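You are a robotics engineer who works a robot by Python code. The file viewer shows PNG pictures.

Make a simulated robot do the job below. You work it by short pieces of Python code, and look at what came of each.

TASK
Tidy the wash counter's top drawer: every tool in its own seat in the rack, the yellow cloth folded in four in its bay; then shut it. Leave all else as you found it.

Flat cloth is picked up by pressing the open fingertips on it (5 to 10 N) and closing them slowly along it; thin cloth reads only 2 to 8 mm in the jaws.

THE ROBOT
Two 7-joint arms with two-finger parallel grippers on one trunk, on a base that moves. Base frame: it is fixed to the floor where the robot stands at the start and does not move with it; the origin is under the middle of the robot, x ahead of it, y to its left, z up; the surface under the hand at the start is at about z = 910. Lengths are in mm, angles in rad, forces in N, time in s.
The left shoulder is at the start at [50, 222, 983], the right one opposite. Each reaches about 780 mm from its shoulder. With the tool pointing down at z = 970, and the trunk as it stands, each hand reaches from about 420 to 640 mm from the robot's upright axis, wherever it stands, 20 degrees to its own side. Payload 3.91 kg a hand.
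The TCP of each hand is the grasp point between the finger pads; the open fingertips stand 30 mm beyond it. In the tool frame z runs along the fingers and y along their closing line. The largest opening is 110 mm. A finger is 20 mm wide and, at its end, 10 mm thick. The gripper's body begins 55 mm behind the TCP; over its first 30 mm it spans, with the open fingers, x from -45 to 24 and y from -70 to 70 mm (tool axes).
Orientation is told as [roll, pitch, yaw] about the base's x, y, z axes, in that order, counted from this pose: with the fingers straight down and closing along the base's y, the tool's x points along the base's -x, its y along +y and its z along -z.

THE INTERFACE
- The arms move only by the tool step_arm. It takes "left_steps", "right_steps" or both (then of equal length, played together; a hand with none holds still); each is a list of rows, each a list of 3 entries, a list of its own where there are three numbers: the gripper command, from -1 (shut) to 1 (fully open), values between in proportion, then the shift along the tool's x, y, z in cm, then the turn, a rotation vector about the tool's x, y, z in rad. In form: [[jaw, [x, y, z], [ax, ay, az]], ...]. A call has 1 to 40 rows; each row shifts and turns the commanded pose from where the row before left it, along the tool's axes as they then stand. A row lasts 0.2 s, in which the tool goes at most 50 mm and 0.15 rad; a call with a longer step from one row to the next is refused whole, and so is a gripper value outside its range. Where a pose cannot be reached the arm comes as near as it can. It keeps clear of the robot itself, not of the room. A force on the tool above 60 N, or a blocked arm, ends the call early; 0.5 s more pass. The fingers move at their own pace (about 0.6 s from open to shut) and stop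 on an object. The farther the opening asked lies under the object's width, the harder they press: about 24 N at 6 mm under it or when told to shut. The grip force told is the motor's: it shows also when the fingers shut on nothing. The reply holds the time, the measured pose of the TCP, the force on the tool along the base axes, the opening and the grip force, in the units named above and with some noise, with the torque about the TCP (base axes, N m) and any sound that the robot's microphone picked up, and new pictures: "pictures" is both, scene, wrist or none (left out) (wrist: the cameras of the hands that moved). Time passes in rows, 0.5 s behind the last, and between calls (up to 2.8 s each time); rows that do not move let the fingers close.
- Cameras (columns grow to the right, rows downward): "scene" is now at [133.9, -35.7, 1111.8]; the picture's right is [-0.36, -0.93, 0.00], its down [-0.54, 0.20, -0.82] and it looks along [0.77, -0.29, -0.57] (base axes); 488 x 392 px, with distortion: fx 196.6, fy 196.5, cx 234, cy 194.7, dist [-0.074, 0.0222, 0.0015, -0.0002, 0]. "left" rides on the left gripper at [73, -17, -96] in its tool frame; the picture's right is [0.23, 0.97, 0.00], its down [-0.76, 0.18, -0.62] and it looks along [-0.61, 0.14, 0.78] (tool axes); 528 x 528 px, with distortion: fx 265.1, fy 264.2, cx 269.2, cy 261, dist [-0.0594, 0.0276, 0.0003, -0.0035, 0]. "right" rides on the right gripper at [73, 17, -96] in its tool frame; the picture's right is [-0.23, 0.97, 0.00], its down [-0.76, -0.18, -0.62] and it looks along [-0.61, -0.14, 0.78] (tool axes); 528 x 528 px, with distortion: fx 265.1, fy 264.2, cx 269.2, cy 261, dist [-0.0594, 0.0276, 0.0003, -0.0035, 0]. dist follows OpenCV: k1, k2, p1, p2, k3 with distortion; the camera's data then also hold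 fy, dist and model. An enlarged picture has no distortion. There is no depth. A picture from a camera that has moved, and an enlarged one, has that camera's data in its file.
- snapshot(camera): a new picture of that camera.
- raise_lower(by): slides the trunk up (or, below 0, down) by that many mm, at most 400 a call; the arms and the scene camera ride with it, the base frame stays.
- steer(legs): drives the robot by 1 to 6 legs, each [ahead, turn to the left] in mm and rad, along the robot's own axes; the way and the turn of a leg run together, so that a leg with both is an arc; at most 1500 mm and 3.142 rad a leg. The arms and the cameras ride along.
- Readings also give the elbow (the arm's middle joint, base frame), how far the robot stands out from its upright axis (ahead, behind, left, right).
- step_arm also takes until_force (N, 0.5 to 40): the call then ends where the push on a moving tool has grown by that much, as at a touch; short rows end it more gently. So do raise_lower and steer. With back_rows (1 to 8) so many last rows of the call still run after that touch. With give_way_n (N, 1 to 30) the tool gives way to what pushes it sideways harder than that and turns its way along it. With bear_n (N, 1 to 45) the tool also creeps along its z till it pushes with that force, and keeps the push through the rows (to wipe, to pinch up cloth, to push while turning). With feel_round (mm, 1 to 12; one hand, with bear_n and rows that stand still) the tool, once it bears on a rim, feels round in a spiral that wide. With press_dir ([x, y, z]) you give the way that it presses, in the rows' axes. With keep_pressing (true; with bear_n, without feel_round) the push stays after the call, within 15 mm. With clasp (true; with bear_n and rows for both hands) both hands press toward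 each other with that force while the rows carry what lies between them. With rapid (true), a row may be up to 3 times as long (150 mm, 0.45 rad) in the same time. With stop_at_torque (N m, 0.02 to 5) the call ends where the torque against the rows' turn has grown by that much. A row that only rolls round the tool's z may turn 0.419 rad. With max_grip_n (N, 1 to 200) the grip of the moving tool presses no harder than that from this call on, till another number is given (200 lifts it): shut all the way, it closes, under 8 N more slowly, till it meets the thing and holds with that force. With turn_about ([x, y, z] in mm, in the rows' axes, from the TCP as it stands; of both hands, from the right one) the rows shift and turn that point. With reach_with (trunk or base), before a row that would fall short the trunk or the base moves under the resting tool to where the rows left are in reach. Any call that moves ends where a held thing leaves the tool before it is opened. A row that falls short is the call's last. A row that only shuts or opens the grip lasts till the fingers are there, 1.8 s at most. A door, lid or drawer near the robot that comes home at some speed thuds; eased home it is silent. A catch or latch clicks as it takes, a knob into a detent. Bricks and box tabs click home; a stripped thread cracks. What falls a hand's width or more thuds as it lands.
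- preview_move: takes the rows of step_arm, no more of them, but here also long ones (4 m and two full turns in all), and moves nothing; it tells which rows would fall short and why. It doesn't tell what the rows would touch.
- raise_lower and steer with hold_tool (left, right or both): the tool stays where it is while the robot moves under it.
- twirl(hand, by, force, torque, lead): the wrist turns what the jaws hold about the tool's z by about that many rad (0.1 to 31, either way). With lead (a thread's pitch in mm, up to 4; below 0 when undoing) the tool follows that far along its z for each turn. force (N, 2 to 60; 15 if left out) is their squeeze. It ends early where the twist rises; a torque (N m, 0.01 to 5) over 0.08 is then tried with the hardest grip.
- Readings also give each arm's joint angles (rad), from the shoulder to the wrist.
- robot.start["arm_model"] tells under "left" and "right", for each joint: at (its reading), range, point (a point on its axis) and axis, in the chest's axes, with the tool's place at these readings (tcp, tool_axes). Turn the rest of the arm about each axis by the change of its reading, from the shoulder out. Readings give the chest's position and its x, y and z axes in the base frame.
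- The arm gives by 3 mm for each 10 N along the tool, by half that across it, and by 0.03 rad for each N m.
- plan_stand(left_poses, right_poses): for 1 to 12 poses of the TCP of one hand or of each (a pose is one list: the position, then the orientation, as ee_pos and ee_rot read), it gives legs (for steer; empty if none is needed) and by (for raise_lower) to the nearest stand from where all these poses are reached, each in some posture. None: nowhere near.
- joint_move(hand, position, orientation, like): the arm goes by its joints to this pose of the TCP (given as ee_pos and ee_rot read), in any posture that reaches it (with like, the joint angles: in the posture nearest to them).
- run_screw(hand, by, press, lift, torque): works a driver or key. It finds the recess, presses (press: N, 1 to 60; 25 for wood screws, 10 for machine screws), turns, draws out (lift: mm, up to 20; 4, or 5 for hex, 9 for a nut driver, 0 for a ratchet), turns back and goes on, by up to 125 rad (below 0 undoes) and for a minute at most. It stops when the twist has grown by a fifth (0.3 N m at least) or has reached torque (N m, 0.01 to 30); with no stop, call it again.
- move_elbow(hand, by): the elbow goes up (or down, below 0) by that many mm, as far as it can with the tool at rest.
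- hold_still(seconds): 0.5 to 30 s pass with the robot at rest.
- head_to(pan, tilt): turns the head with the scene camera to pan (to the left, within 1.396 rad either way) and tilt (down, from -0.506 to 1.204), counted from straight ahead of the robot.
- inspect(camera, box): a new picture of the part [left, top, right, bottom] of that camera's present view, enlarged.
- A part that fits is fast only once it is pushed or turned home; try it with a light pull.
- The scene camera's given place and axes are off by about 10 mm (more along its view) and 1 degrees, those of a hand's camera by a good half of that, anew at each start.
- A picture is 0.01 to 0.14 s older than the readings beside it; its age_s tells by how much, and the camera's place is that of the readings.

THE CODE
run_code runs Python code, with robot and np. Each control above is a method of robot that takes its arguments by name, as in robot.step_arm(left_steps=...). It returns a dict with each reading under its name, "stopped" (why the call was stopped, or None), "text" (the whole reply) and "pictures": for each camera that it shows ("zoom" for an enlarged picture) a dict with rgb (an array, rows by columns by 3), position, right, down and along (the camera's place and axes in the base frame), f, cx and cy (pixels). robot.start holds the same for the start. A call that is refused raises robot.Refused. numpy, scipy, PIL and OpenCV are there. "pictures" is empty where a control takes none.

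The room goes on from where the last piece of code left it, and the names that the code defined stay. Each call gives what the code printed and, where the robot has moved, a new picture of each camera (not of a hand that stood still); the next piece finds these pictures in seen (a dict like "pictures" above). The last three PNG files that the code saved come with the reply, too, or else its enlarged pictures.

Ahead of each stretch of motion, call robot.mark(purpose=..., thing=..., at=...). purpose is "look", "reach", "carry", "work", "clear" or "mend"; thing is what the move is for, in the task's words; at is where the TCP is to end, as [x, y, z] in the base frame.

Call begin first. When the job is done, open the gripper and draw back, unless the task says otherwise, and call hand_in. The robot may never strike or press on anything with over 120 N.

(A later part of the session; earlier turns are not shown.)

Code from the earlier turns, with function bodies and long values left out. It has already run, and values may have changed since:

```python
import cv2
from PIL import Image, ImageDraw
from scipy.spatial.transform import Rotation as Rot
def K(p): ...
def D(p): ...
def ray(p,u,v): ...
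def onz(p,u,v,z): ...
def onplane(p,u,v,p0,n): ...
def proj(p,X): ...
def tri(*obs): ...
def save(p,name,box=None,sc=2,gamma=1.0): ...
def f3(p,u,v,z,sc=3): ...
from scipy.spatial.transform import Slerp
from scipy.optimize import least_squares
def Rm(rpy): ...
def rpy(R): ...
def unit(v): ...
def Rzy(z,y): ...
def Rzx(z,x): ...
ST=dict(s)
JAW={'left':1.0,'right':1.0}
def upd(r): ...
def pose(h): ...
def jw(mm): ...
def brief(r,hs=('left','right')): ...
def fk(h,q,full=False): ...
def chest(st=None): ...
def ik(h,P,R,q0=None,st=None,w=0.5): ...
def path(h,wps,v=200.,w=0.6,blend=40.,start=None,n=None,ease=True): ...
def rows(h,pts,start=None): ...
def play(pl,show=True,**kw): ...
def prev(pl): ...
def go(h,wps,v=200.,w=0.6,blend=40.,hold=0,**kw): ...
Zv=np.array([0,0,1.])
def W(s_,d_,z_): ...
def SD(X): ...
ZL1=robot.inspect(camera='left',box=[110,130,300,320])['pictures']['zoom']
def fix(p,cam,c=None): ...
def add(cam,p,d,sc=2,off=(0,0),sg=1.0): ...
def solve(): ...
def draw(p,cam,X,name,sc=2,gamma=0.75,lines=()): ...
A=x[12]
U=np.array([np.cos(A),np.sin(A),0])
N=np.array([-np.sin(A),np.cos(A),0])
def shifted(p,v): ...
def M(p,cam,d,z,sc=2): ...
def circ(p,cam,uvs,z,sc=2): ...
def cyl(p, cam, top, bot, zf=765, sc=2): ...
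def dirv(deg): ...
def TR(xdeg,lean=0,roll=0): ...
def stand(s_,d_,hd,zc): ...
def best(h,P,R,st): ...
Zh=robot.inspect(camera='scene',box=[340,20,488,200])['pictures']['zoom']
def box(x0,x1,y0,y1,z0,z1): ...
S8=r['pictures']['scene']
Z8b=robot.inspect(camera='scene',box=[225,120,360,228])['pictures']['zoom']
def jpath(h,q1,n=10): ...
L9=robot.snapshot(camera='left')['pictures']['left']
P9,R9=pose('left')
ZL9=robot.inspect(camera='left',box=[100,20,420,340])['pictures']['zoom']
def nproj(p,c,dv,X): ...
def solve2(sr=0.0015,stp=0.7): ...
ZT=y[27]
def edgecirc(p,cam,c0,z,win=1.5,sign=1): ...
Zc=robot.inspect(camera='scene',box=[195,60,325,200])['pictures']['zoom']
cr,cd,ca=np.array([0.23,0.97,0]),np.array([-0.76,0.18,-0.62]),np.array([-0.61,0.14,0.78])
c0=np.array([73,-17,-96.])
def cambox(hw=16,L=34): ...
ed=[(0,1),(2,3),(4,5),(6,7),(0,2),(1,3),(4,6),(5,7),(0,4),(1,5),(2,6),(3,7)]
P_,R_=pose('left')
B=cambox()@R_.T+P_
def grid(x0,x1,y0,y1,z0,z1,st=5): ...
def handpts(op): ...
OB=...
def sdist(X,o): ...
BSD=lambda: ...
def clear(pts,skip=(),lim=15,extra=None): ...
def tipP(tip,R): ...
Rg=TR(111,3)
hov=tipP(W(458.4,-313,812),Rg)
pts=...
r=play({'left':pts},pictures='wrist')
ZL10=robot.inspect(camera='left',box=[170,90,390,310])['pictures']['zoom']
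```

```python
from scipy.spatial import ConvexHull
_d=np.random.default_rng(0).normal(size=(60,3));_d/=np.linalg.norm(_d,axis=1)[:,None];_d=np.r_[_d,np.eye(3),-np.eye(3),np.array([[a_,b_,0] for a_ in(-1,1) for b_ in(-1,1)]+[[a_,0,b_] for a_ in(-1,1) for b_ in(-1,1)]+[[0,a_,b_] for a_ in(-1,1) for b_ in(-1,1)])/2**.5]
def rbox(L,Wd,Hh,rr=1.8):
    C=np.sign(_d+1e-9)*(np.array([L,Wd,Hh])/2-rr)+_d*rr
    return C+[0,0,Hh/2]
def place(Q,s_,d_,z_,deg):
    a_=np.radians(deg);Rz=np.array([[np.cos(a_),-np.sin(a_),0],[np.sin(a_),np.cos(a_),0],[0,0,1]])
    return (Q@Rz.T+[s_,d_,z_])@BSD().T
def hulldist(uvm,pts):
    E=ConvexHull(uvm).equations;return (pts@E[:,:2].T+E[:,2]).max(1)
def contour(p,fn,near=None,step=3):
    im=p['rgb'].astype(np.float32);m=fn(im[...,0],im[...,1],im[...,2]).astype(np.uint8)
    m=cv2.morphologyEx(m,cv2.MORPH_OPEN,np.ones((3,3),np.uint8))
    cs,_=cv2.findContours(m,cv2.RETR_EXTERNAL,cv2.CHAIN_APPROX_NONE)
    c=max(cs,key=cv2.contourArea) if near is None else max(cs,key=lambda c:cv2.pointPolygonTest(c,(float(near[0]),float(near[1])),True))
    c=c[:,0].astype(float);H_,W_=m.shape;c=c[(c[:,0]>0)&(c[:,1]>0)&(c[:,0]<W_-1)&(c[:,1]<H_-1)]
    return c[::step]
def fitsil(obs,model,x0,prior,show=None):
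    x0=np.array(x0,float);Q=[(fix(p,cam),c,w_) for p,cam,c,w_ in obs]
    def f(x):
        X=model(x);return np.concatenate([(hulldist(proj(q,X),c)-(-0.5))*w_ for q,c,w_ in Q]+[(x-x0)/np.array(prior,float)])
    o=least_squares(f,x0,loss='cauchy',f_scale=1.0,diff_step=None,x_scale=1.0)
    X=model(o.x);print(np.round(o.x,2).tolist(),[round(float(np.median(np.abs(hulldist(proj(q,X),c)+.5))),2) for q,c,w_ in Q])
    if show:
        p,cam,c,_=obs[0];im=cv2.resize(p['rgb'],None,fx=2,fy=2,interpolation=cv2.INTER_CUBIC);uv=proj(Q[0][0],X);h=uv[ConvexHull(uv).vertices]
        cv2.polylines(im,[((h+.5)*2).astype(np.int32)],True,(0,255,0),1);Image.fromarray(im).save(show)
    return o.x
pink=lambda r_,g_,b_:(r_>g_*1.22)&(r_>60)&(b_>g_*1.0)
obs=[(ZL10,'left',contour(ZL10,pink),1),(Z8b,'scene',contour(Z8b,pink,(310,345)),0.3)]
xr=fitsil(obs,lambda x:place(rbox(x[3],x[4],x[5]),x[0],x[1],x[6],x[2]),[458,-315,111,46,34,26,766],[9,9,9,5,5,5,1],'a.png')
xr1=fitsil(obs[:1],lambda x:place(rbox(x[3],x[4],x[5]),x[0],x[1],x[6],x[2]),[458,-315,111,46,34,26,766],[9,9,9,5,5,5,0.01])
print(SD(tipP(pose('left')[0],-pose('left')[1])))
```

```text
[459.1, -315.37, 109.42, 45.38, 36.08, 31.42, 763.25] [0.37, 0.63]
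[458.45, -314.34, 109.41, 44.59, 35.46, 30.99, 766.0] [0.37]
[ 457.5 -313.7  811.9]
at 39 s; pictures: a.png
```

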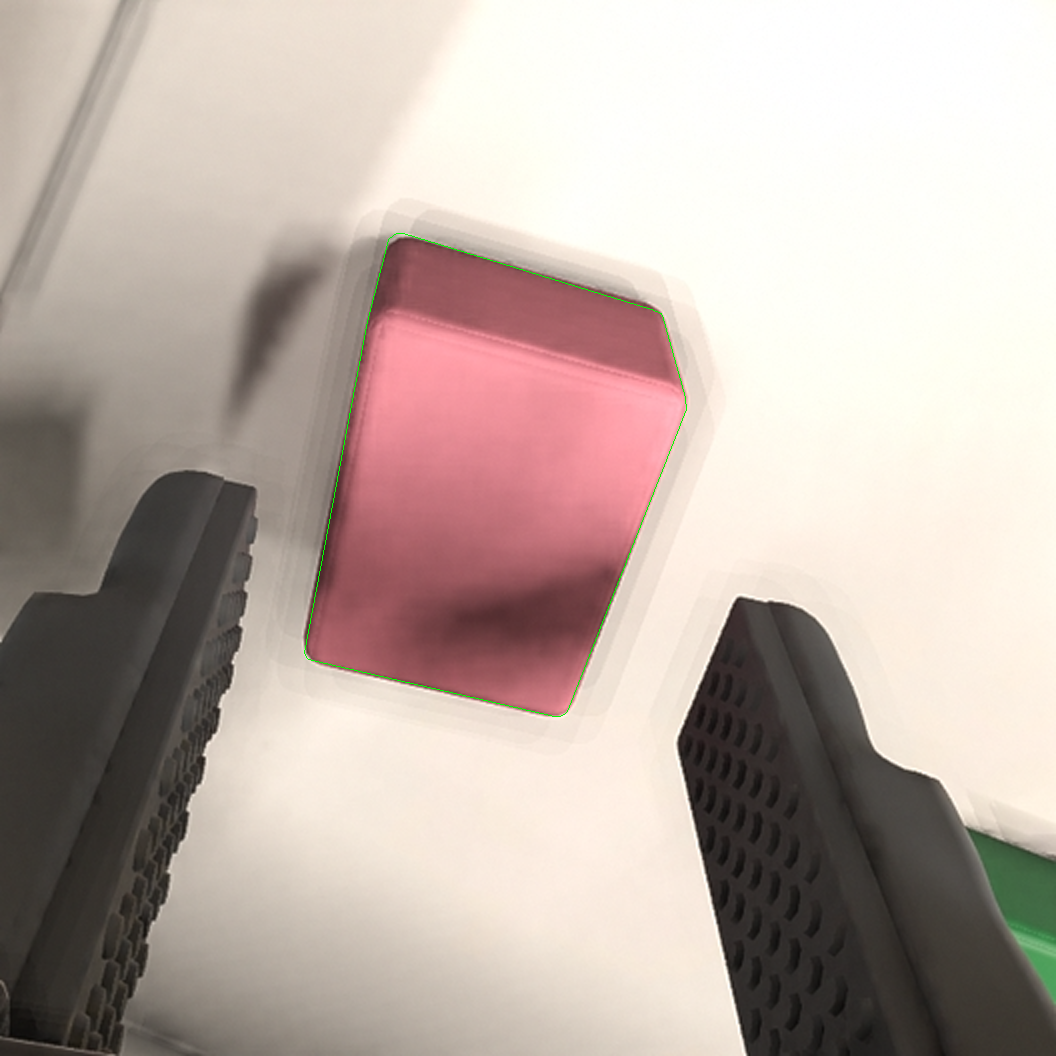

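```python
Rg=TR(109.5,3);Pg=tipP(W(458.7,-314.8,780.5),Rg)
pts=path('left',[(Pg,Rg,jw(46))],v=70);print(clear(pts))
pts+=[(Pg,Rg,-1.0)]
r=play({'left':pts},max_grip_n=15,pictures='wrist')
Pg,Rg=pose('left');print(SD(Pg+Rg[:,2]*30))
ZL11=robot.inspect(camera='left',box=[170,90,390,310])['pictures']['zoom']
c=contour(ZL11,pink)
x11=fitsil([(ZL11,'left',c,1),(ZL10,'left',contour(ZL10,pink),1)],lambda x:place(rbox(x[3],x[4],x[5]),x[0],x[1],x[6],x[2]),[458.7,-314.8,109.5,46,34,29,765],[9,9,9,5,5,5,2],'a.png')
```

```text
{('conn', 'counter'): 14.0, ('tip', 'floor'): 14.5}
t 40.4 stopped: None
left [548.1, -91.3, 810.7] [0.002, -0.049, -0.793] F [-0.3, 0.8, 0.0] open 35.7 grip 13.2 q [1.349, -0.058, -1.658, 1.232, -1.784, 1.388, -2.62] elb [448.9, 186.0, 1046.5]
  > left joints allow a turn about the tool's z of: [0.349, -6.109]
[ 460.4 -313.3  780.7]
[461.32, -318.87, 109.34, 47.78, 38.1, 35.17, 751.94] [17.2, 0.41]
at 40 s; pictures: scene, left, a.png
```

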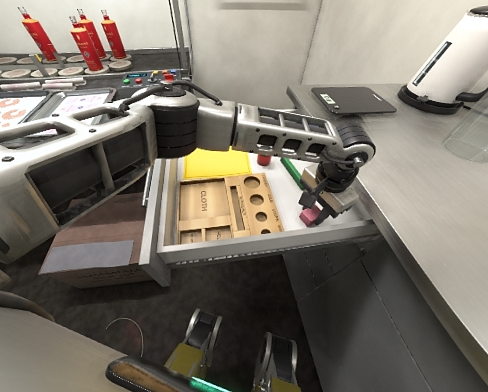

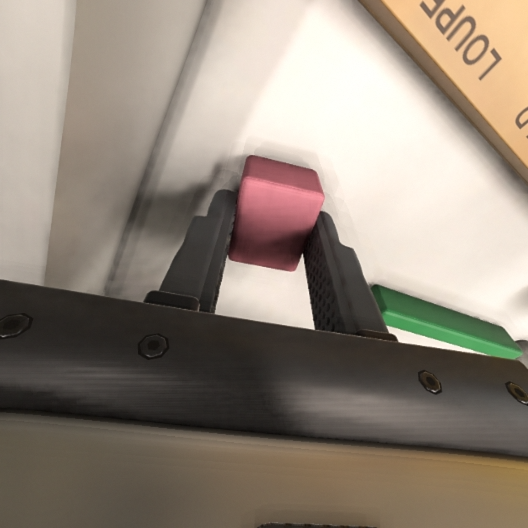

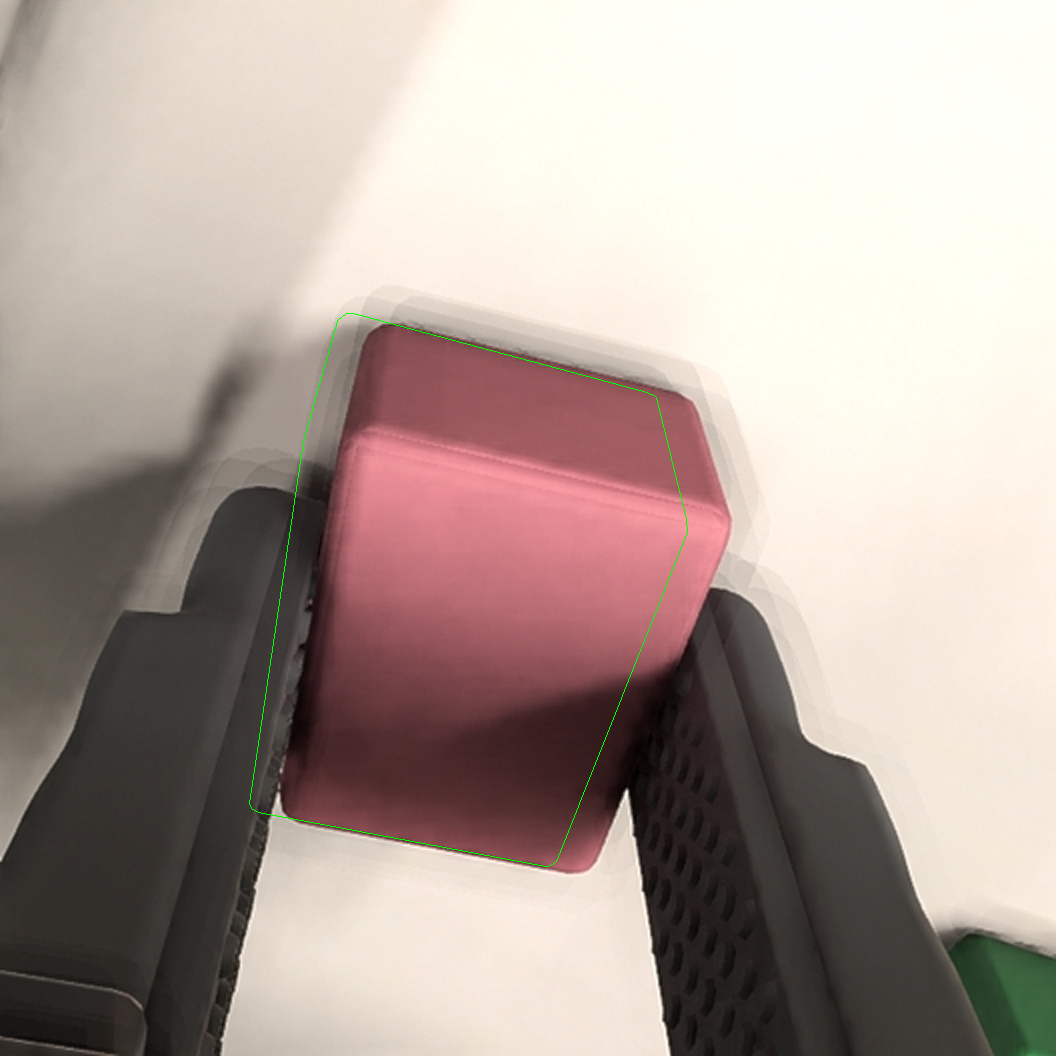

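```python
x11=fitsil([(ZL11,'left',c,1)],lambda x:place(rbox(x[3],x[4],x[5]),x[0],x[1],x[6],x[2]),[460.4,-313.3,109.5,46,36,30,765],[9,9,9,5,0.05,5,5],'a.png')
def held_from(x,z0,P,R):
    Rz=Rot.from_euler('z',A+np.radians(x[2])).as_matrix();return R.T@(W(x[0],x[1],z0)-P),R.T@Rz
def tool_for(held,s_,d_,z_,deg):
    Rz=Rot.from_euler('z',A+np.radians(deg)).as_matrix();R=Rz@held[1].T;return W(s_,d_,z_)-R@held[0],R
HELD=held_from(x11,x11[6],Pg,Rg);print(HELD[0])
Ph,Rh=tool_for(HELD,438.3,-13.1,797,90)
up=Pg+Zv*55+N*15
pts=path('left',[(up,Rg,-1),(Ph+Zv*28-N*30,Rh,-1),(Ph,Rh,-1)],v=170,w=0.5,blend=45)
print(clear(pts[1:],extra=rbox(46,36,30)@HELD[1].T+HELD[0]));prev({'left':pts})
```

```text
[462.19, -312.71, 110.0, 45.26, 36.0, 31.27, 763.6] [1.37]
[ 0.8  1.9 47.1]
{('held', 'rack'): 10.5}
12 rows: every row is in reach
at 40 s; pictures: scene, a.png
```

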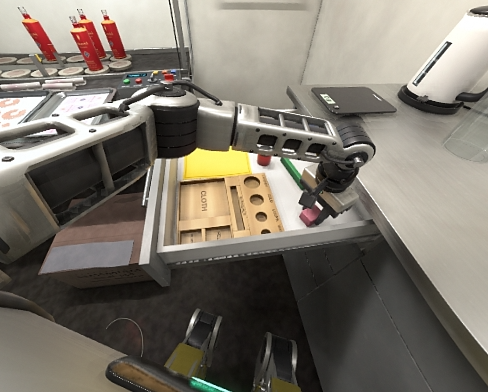

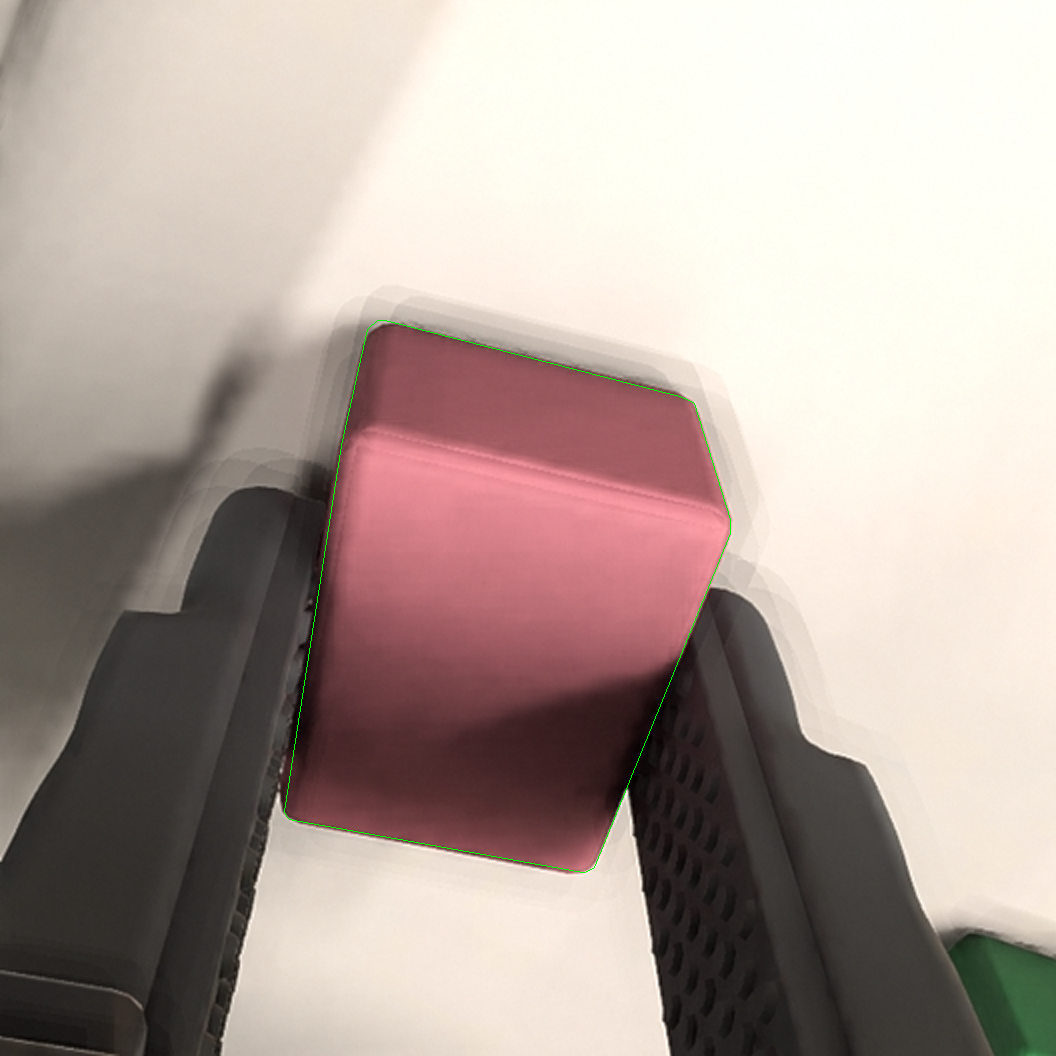

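```python
def toolcam(p,cam='left'):
    q=dict(p);q['position']=c0.copy();B=np.stack([cr,cd,ca],1);q['right'],q['down'],q['along']=unit(cr),unit(cd),unit(ca);q.pop('_B',None);return q
# exact nominal mount from a picture and its reading
Bn=R9.T@np.stack([L9['right'],L9['down'],L9['along']],1);cn=R9.T@(L9['position']-P9);print(np.round(Bn,3).tolist(),cn)
def intool(p):
    q=dict(p);q['position']=cn;q['right'],q['down'],q['along']=Bn.T;return fix(q,'left')
for p,pts_,op in [(ZL10,[(256,488),(738,598),(677,738)],49.6),(ZL9,[(428,570),(719,640),(672,733)],42.8),(ZL1,[(272,258),(276,462)],109.9)]:
    print(op/2,[onz(intool(p),u/2-.25,v/2-.25,30) for u,v in pts_])
robot.mark(purpose='carry',thing='rubber',at=tool_for(HELD,438.3,-13.1,773,90)[0].tolist())
r=play({'left':pts},pictures='wrist')
ZL12=robot.inspect(camera='left',box=[170,70,390,290])['pictures']['zoom'];save(ZL12,'a.png',sc=2,gamma=0.9)
```

```text
[[0.228, -0.761, -0.608], [0.974, 0.179, 0.142], [0.0, -0.624, 0.782]] [ 74.7 -17.3 -93.7]
24.8 [array([ 11.9, -25. ,  30. ]), array([11.7, 26. , 30. ]), array([-6.7, 25.6, 30. ])]
21.4 [array([ 12.4, -21.6,  30. ]), array([11.7, 23.5, 30. ]), array([-6.3, 21.9, 30. ])]
54.95 [array([ 11.9, -54.6,  30. ]), array([ -7.3, -54.7,  30. ])]
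t 43.4 stopped: None
left [402.5, 171.2, 843.5] [-0.001, -0.046, -1.144] F [-0.1, -0.7, -0.2] open 35.3 grip 13.2 q [1.384, 0.983, -1.712, 2.386, -1.873, 1.4, -2.857] elb [339.5, 461.6, 1074.2]
  > left joints allow a turn about the tool's z of: [0.175, -5.934]
at 43 s; pictures: scene, left, a.png
```

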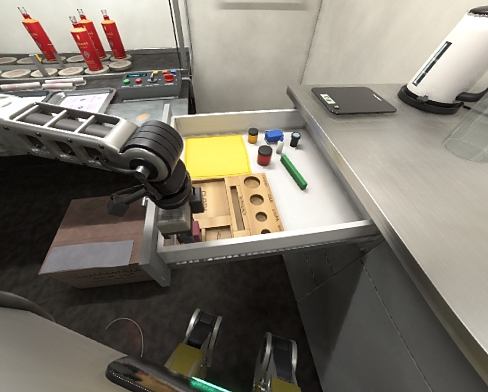

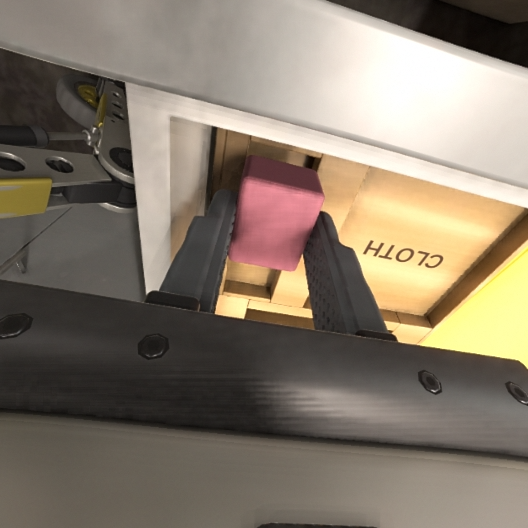

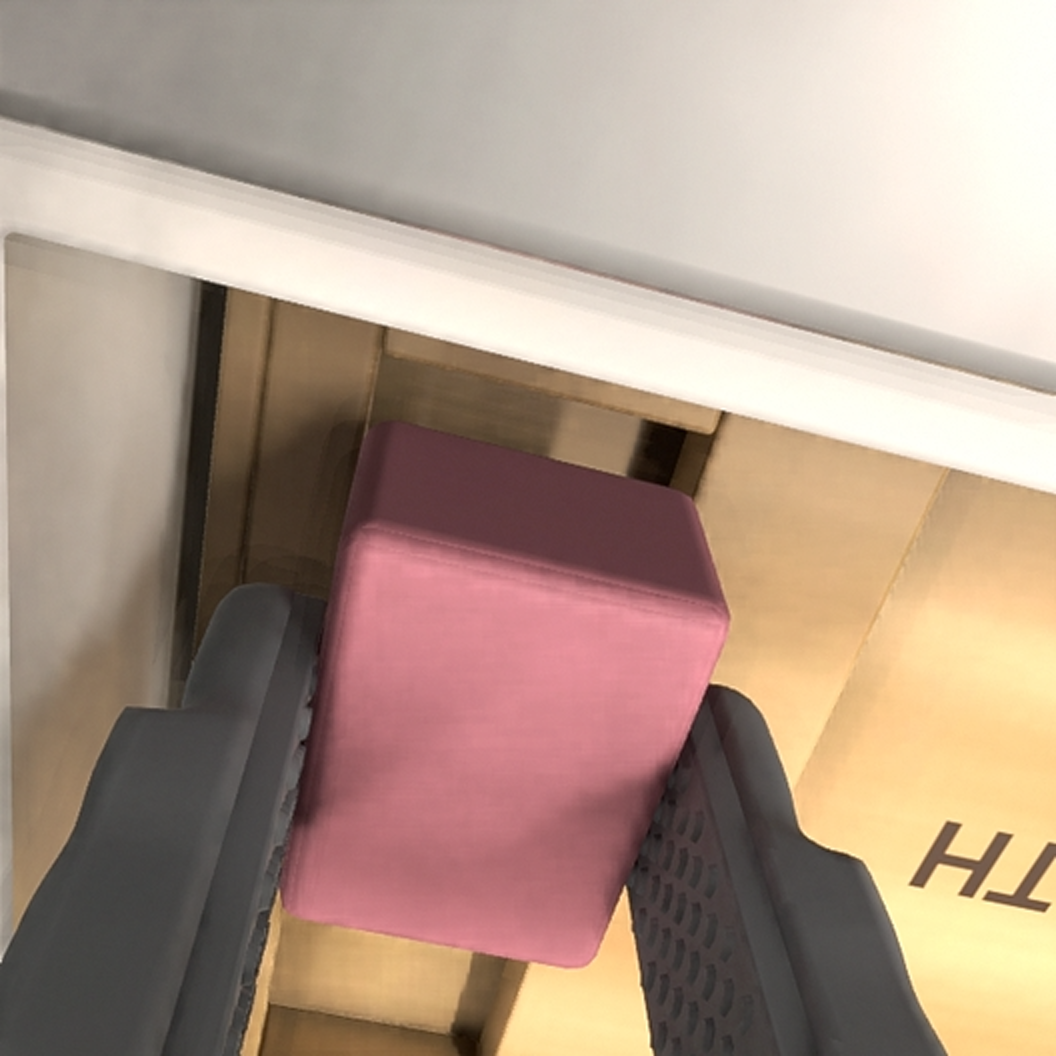

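```python
def mount(rr):
    p=rr['pictures'].get('left',rr['pictures'].get('zoom'));P=np.array(rr['left_ee_pos']);R=Rm(rr['left_ee_rot']);return R.T@(p['position']-P),np.round(R.T@p['along'],4).tolist(),P
print(mount(r))
for i in range(2):
    rr=robot.snapshot(camera='left');print([k for k in rr.keys()][:8]);print(rr['pictures']['left']['position'],rr.get('left_ee_pos'))
P_,R_=pose('left');print(R_.T@(ZL12['position']-P_),Rg.T@(ZL11['position']-Pg))
M(ZL12,'left',{'seat near-front':(386,354),'seat far-front':(713,433),'felt far-back':(481,1046),'felt near-back':(268,1003),'bay edge':(947,470),'bay edge2':(800,785),'rack near':(225,286),'seat near edge':(366,420),'seat far edge':(697,490),'felt far edge':(527,966)},ZT)
c=contour(ZL12,pink,(250,350))
x12=fitsil([(ZL12,'left',c,1)],lambda x:place(rbox(x[3],x[4],x[5]),x[0],x[1],x[6],x[2]),[438.3,-13.1,90,45.3,36,31,797],[9,9,9,5,0.05,5,0.5],'a.png')
print(SD(P_+R_@HELD[0]))
```

```text
(array([ 72.3, -17.6, -95.4]), [-0.607, 0.1403, 0.7823], array([402.5, 171.2, 843.5]))
['stopped', 'text', 'taken', 'pictures']
[354.9 233.7 935.5] None
['stopped', 'text', 'taken', 'pictures']
[354.9 233.7 935.5] None
[ 72.3 -17.6 -95.4] [ 71.9 -16.  -95.3]
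seat near-front [420.   11.8 786.2]; seat far-front [457.9  12.  786.2]; felt far-back [455.4 -92.5 786.2]; felt near-back [419.3 -91.1 786.2]; bay edge [485.7  14.3 786.2]; bay edge2 [486.5 -30.7 786.2]; rack near [402.   14.6 786.2]; seat near edge [419.    4.3 786.2]; seat far edge [458.3   5.4 786.2]; felt far edge [458.3 -73.  786.2]; 
[437.45, -13.18, 89.75, 44.77, 35.43, 31.33, 796.86] [0.76]
[439.  -14.  796.4]
at 43 s; pictures: a.png
```

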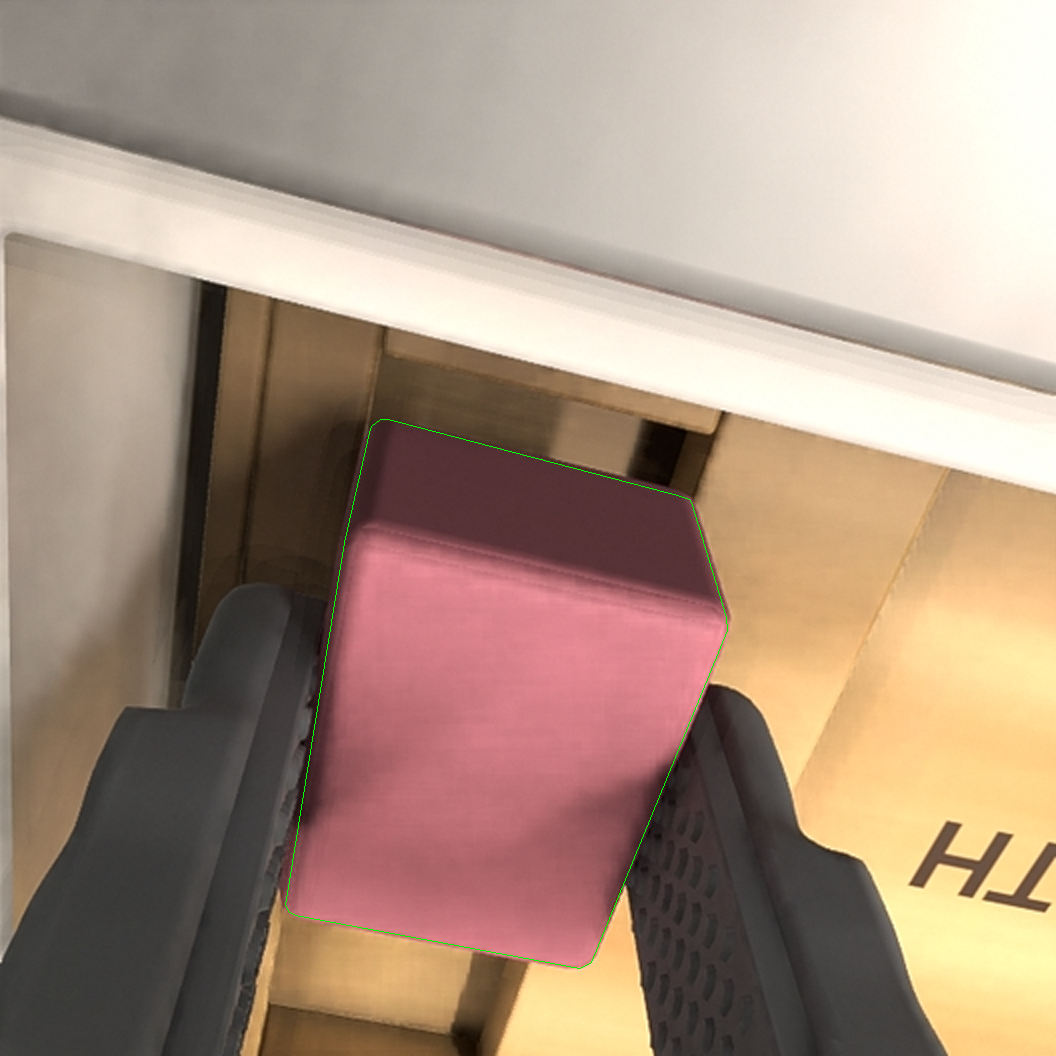

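```python
MNT=np.array([72.8,-17.2,-95.3])
Bm=np.stack([unit([0.228,0.974,0]),unit([-0.761,0.179,-0.624]),unit([-0.608,0.142,0.782])],1)
def campose(p):
    B=np.stack([p['right'],p['down'],p['along']],1);u_,_,vt=np.linalg.svd(B@Bm.T);R=u_@vt;return np.array(p['position'])-R@MNT,R
def lower(ds,dd,dz,dyaw=0,force=4,st=4.0,**kw):
    P,R=pose('left');R2=Rot.from_euler('z',np.radians(dyaw)).as_matrix()@R;P2=P+W(ds,dd,0);j=JAW['left']
    n=int(np.ceil(dz/st));pts=[(P2-Zv*dz*k/n,R2,j) for k in range(1,n+1)]
    r=play({'left':pts},until_force=force,pictures='wrist',**kw)
    return r
Pc0,_=campose(ZL12)
r=lower(1.3,0.1,28,0.4)
Pc1,_=campose(r['pictures']['left']);print('moved',SD(Pc1-Pc0),'foot z',796.9+(Pc1-Pc0)[2])
ZL13=robot.inspect(camera='left',box=[170,70,390,290])['pictures']['zoom'];save(ZL13,'a.png',sc=2,gamma=0.8)
```

```text
t 45.5 stopped: stopped in row 7 (left hand): the force on the tool changed by as much as was asked; the commanded pose now lies on the row's line, as far along as the tool got
left [403.7, 170.3, 818.2] [0.001, -0.047, -1.136] F [-0.1, 0.2, -0.1] open 35.3 grip 13.5 q [1.323, 0.969, -1.749, 2.346, -1.957, 1.356, -2.854] elb [338.1, 455.0, 1064.3]
  > left joints allow a turn about the tool's z of: [0.175, -6.283]
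  > stopped in row 7 (left hand): the force on the tool changed by as much as was asked; the commanded pose now lies on the row's line, as far along as the tool got
moved [  2.3  -2.7 -27.4] foot z 769.4704811027968
at 46 s; pictures: scene, left, a.png
```

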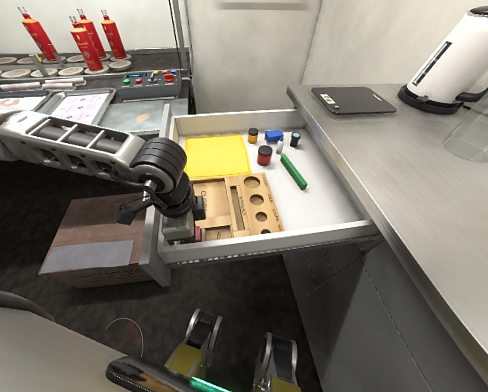

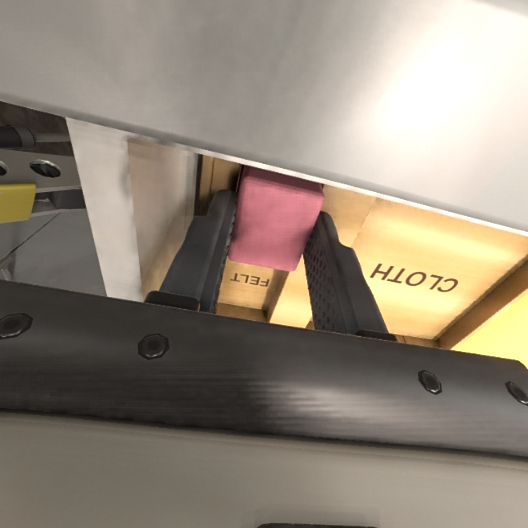

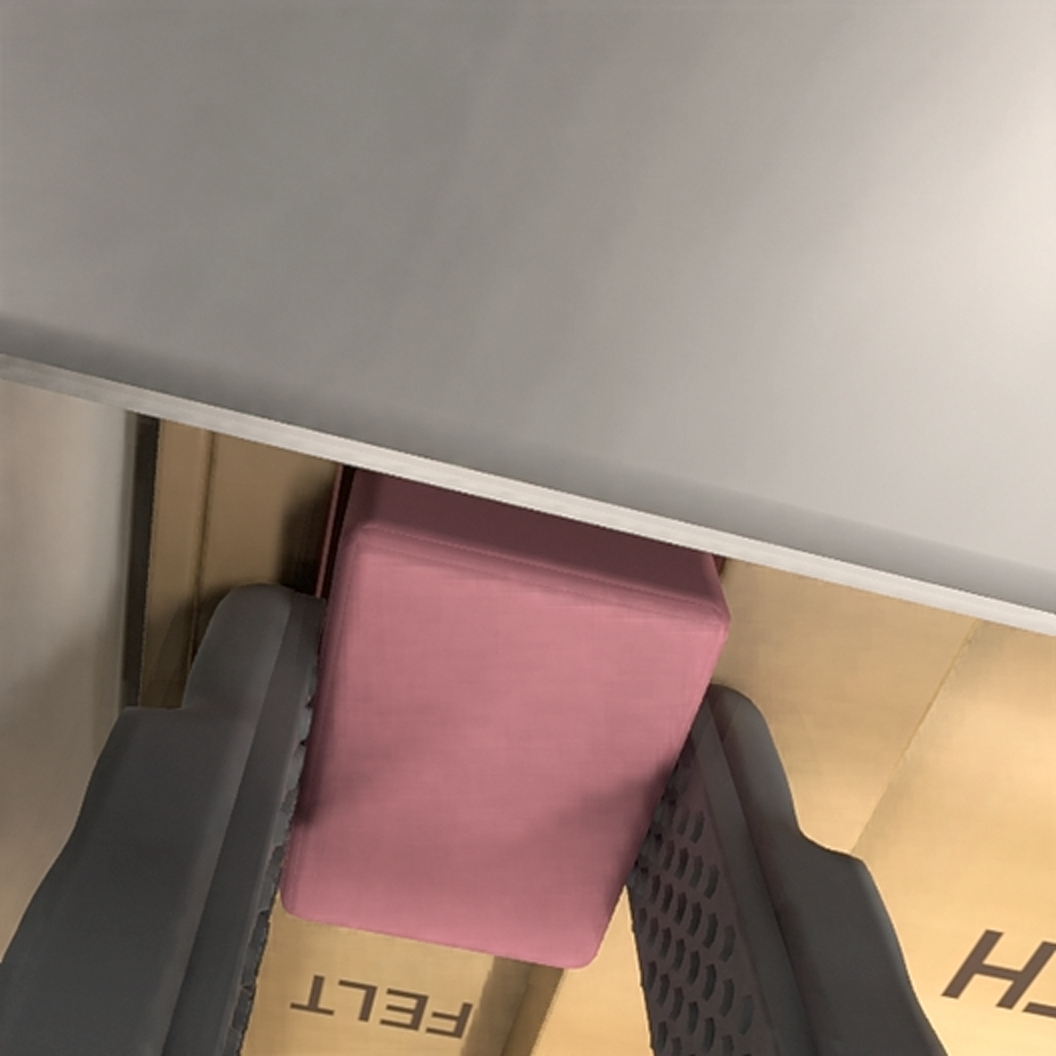

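```python
def release(op,rest,v=150,w=0.6,blend=30,hold=2,pictures='wrist',**kw):
    P,R=pose('left');JAW['left']=jw(op)
    pts=[(P,R,jw(op))]*hold+path('left',rest,v=v,w=w,blend=blend)
    return play({'left':pts},pictures=pictures,**kw)
P_,R_=pose('left')
robot.mark(purpose='clear',thing='rubber',at=(P_+Zv*90).tolist())
r=release(43,[(P_+Zv*55,None,None),(W(452,-45,915),TR(125),jw(55))])
L14=r['pictures']['left']
Z14=robot.inspect(camera='left',box=[0,0,264,300])['pictures']['zoom'];save(Z14,'a.png',sc=2,gamma=0.7)
```

```text
t 48.3 stopped: None
left [428.3, 148.9, 914.6] [-0.005, 0.001, -0.528] F [-0.1, 0.1, -0.2] open 55.3 grip 0.1 q [1.51, 0.852, -1.538, 2.293, -1.607, 1.585, -2.229] elb [370.7, 434.8, 1097.7]
  > left joints allow a turn about the tool's z of: [0.698, -5.236]
at 48 s; pictures: scene, left, a.png
```

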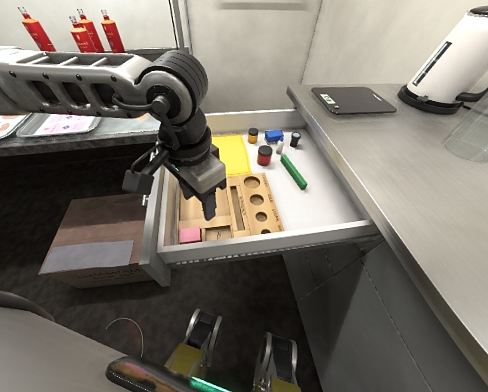

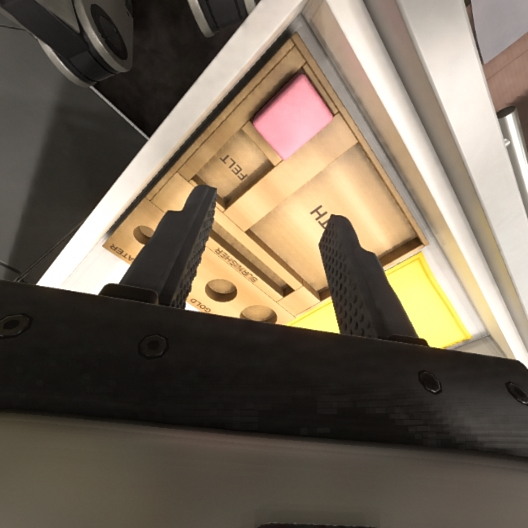

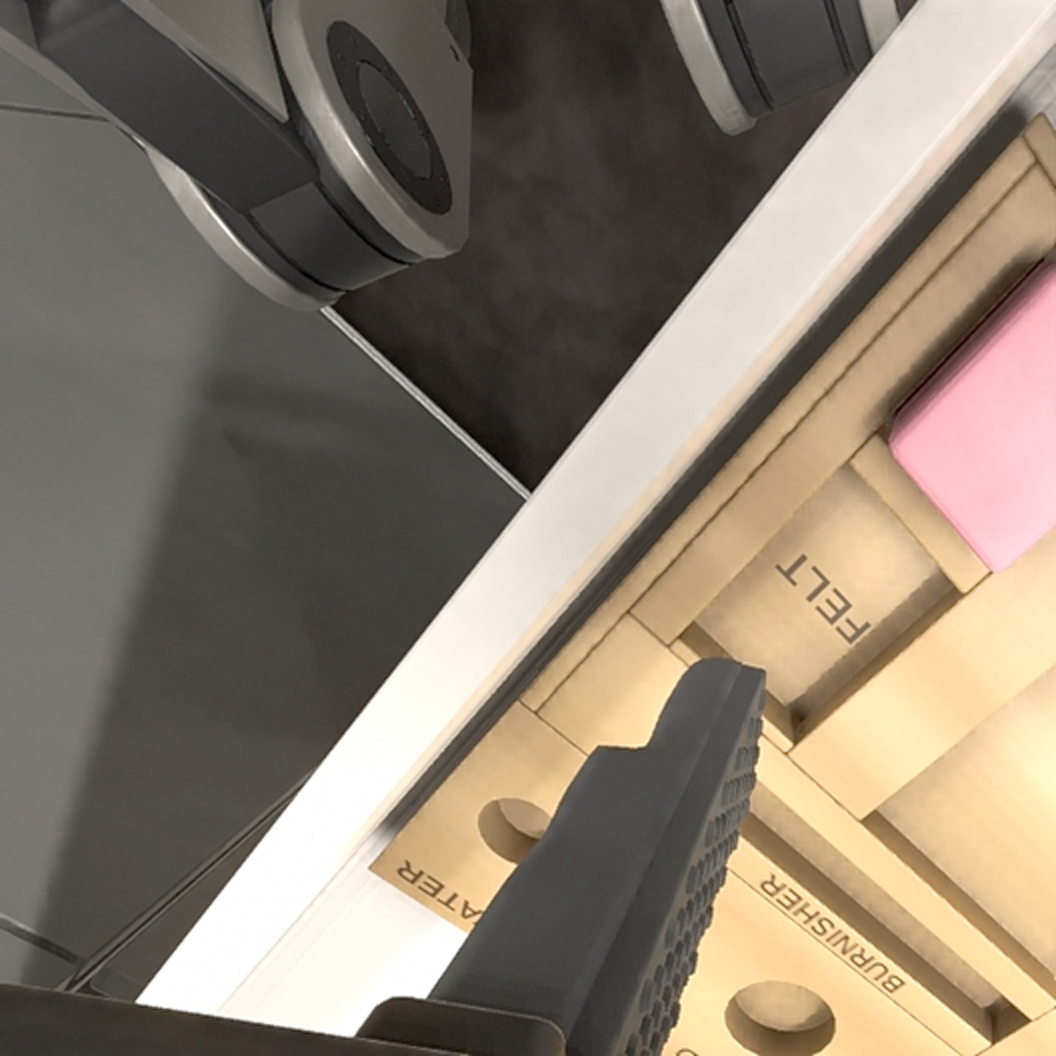

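```python
def pl(P,R): return [float(a_) for a_ in np.r_[P,rpy(R)]]
def showstand(poses):
    rr=robot.plan_stand(left_poses=[pl(*p) for p in poses]);print(rr['text'])
    x_,y_,th=ST['robot x, y, heading']
    for a_,t_ in (rr.get('legs') or []):
        if abs(t_)<1e-6: x_+=a_*np.cos(th);y_+=a_*np.sin(th)
        else: x_+=a_/t_*(np.sin(th+t_)-np.sin(th));y_-=a_/t_*(np.cos(th+t_)-np.cos(th));th+=t_
    C=W(351,45,0)-[x_,y_,0];print('  ->',SD([x_,y_,0]),np.degrees(th-A).round(1),'corner in robot',Rot.from_euler('z',-th).apply(C))
fp=(W(799,-302,812),TR(278,-15));fq=(W(439,-68,816),TR(270,-15))
showstand([fp])
showstand([fp,(W(802,-233,820),TR(200,10)),(W(763,-370,812),TR(270,-36)),(W(835,-95,795),TR(180)),(W(424,-185,828),TR(200)),(W(552,-46,800),TR(180))])
showstand([fp,fq,(W(802,-233,820),TR(200,10)),(W(763,-370,812),TR(270,-36)),(W(835,-95,795),TR(180)),(W(424,-185,828),TR(200)),(W(552,-46,800),TR(180))])
a8=fix(S8,'scene');b9=fix(L9,'left');rob=np.array([112,-1,0])
for uv in [(0,305),(60,330),(110,352),(150,368),(190,378),(235,391)]: print(uv,[onz(a8,*uv,zz)-rob for zz in (872,734)])
print('knee',tri((a8,281,334),(fix(Z14,'left'),385/2,265/2)))
for uv9,uv8 in [((945,343),(297,384)),((893,403),(272,379))]: X,e=tri((b9,uv9[0]/2,uv9[1]/2),(a8,*uv8));print(X-rob,e)
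save(L9,'a.png',box=[340,130,528,370],sc=4,gamma=0.6);save(S8,'b.png',box=[0,270,340,392],sc=4,gamma=0.6)
```

```text
legs: [[75.0, 0.0], [0.0, -1.047]]
by: 0.0
  -> [170.1 -79.3   0. ] -84.6 corner in robot [-106.9  191.7    0. ]
legs: [[75.0, 0.0], [0.0, -0.524]]
by: 0.0
  -> [170.1 -79.3   0. ] -54.7 corner in robot [  3.2 219.5   0. ]
legs: [[75.0, 0.0], [0.0, -1.571]]
by: -300.0
  -> [170.1 -79.3   0. ] -114.6 corner in robot [-188.5  112.6    0. ]
(0, 305) [array([ 70.4, 369.4, 872. ]), array([ 47.2, 515. , 734. ])]
(60, 330) [array([ 71.3, 259.5, 872. ]), array([ 48.4, 358.2, 734. ])]
(110, 352) [array([ 71.9, 177. , 872. ]), array([ 49.2, 240.5, 734. ])]
(150, 368) [array([ 73.4, 118.2, 872. ]), array([ 51.4, 156.5, 734. ])]
(190, 378) [array([ 79.5,  65.8, 872. ]), array([ 60. ,  81.9, 734. ])]
(235, 391) [array([ 83.9,   9. , 872. ]), array([ 66.4,   0.9, 734. ])]
knee (array([ 307.2, -117.4,  442.5]), [6.6, 6.6])
[  99.2 -144.6  590.3] [2.6, 2.6]
[ 91.4 -86.7 584.2] [0.9, 0.9]
at 48 s; pictures: scene, a.png, b.png
```

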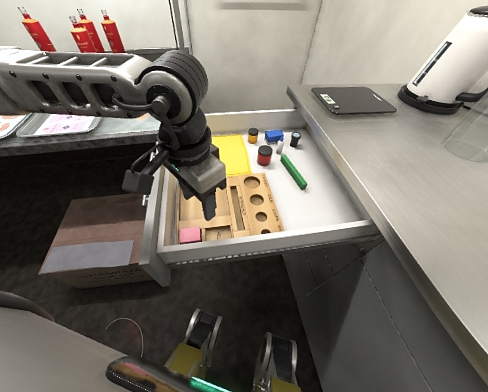

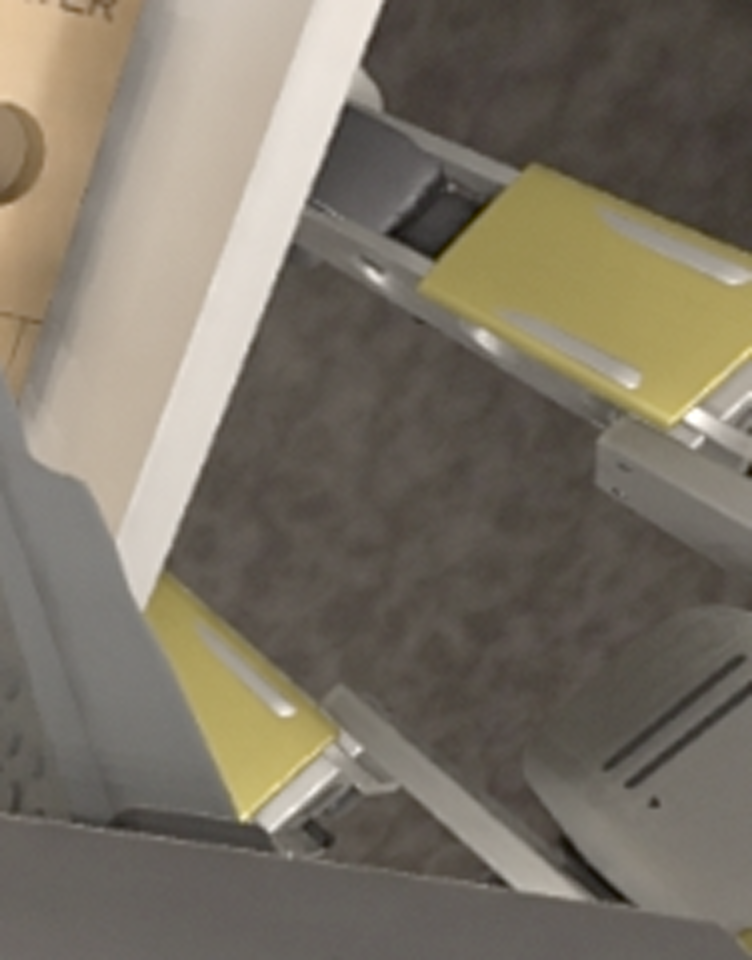

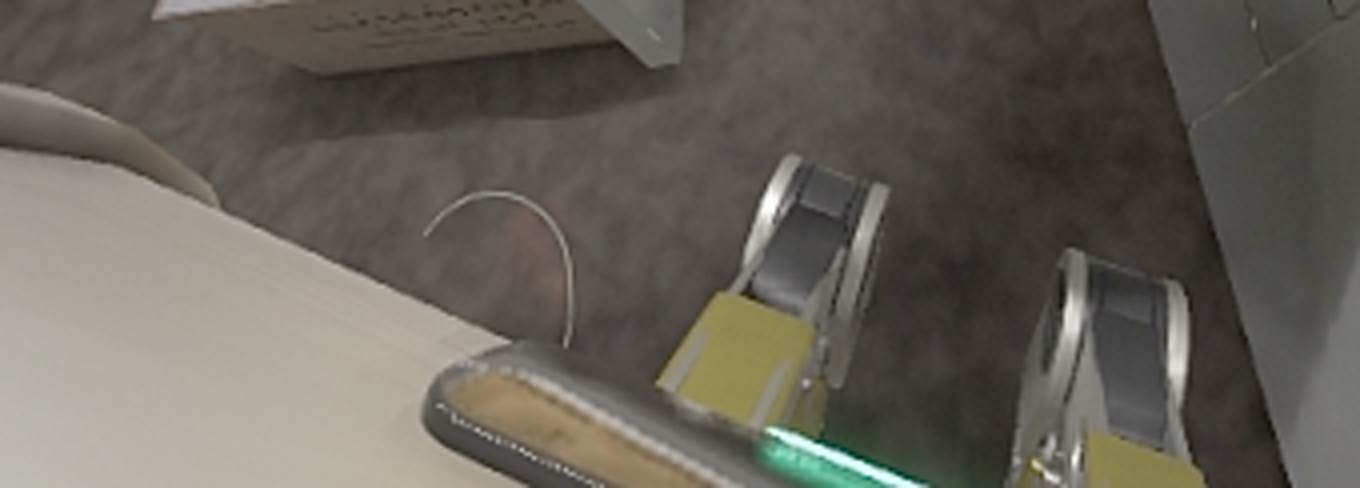

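```python
ah=fix(Zh,'scene')
print('jug',SD(onz(ah,680/3,735/3,909)),'glass2',SD(onz(ah,1290/3,760/3,909)),'kettle',SD(onz(ah,390/3,585/3,909)))
x_,y_,th=ST['robot x, y, heading'];Pr,_=pose('right');T=Rot.from_euler('z',-0.09)
print('right hand after',SD(T.apply(Pr-[x_,y_,0])+[x_+88,y_-4,0]))
robot.mark(purpose='reach',thing='lacquer jar',at=W(688,-245,825).tolist())
r=upd(robot.steer(legs=[[88,-0.09]]));brief(r);print(r['robot x, y, heading'],SD(list(r['robot x, y, heading'][:2])+[0]),r['chest position'],r['stands out'])
S15=r['pictures']['scene']
```

```text
jug [ 518.8 -726.   909. ] glass2 [ 375.9 -941.9  909. ] kettle [ 774.9 -839.3  909. ]
right hand after [ 351.1 -520.7 1102.6]
t 49.9 stopped: None
left [528.1, 115.4, 916.1] [-0.005, -0.002, -0.624] F [0.7, -0.7, -0.1] open 55.3 grip 0.0 q [1.51, 0.853, -1.538, 2.295, -1.606, 1.583, -2.234] elb [496.7, 402.8, 1098.8]
right [532.1, -326.9, 1101.2] [0.0, 0.0, -0.092] F [-0.1, -0.1, 1.7] open 110.2 grip 0.1 q [1.883, 1.114, -1.316, 1.922, -1.23, 2.014, -2.238] elb [341.5, -498.7, 1160.0]
[197.8, -1.8, -0.091] [179.  -84.3   0. ] [197.1, -4.2, 1112.4] [412.0, 293.0, 493.0, 547.0]
at 50 s; pictures: scene, right, left
```

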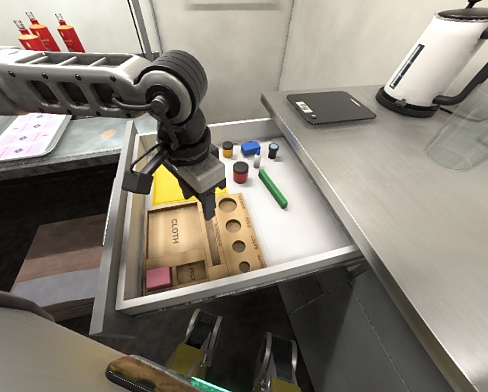

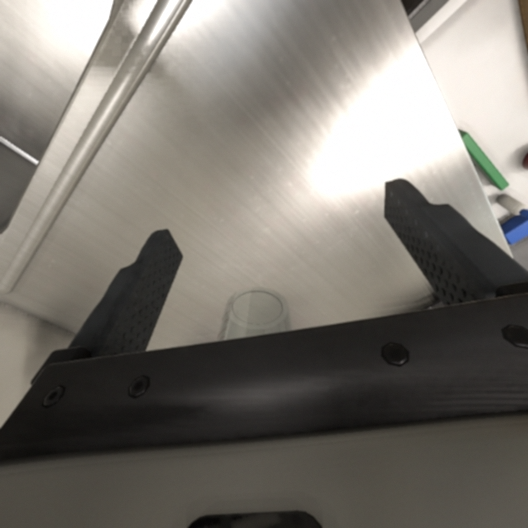

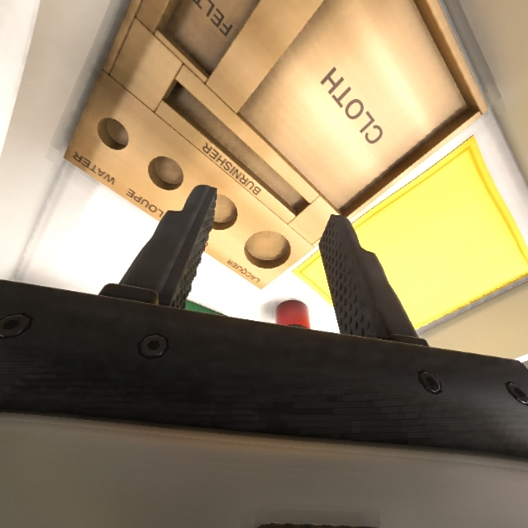

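```python
Z15=robot.inspect(camera='scene',box=[200,130,310,218])['pictures']['zoom']
Z15b=robot.inspect(camera='scene',box=[190,190,310,286])['pictures']['zoom']
ZL15=robot.inspect(camera='left',box=[50,60,350,360])['pictures']['zoom']
HOLE={'L':(586,-185,47),'G':(524,-185,37),'Lo':(471,-185,29),'W':(425,-185,23)}
for nm,c0_ in HOLE.items(): print(nm,edgecirc(Z15b,'scene',c0_,ZT,3),edgecirc(ZL15,'left',c0_,ZT,3))
def cylm(parts,n=28):
    a_=np.linspace(0,2*np.pi,n,endpoint=False);return np.concatenate([np.c_[rr*np.cos(a_),rr*np.sin(a_),np.full(n,h)] for rr,h in parts])
save(Z15,'b.png',sc=2)
Rg=TR(180);hov=tipP(W(687.5,-245.4,832),Rg)
pts=path('left',[(W(650,-215,895),Rg,jw(62)),(hov,Rg,jw(62))],v=190,w=0.68,blend=50)
print(clear(pts))
robot.mark(purpose='reach',thing='lacquer jar',at=tipP(W(687.5,-245.4,795),Rg).tolist())
r=play({'left':pts},pictures='wrist')
ZL16=robot.inspect(camera='left',box=[160,90,400,330])['pictures']['zoom'];save(ZL16,'a.png',sc=2,gamma=0.8)
```

```text
L (array([ 586.4, -184.4,   47. ]), 48, 0.02) (array([ 588.6, -185.2,   47. ]), 48, 0.16)
G (array([ 524.3, -184.4,   37.1]), 48, 0.02) (array([ 525.2, -186.1,   39.2]), 43, 0.49)
Lo (array([ 471.2, -184.5,   29.1]), 48, 0.04) (array([ 473.3, -185.1,   29.1]), 48, 0.03)
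W (array([ 425. , -184.5,   23.4]), 46, 0.19) (array([ 427.3, -185. ,   23.1]), 48, 0.01)
{}
t 52.7 stopped: None
left [726.0, 65.9, 857.9] [-0.001, 0.001, 0.431] F [0.8, -0.2, 0.3] open 61.3 grip 0.0 q [1.419, 0.436, -1.545, 1.326, -1.693, 1.499, -1.724] elb [552.4, 295.4, 1071.6]
  > left joints allow a turn about the tool's z of: [1.222, -4.712]
at 53 s; pictures: scene, left, b.png, a.png
```

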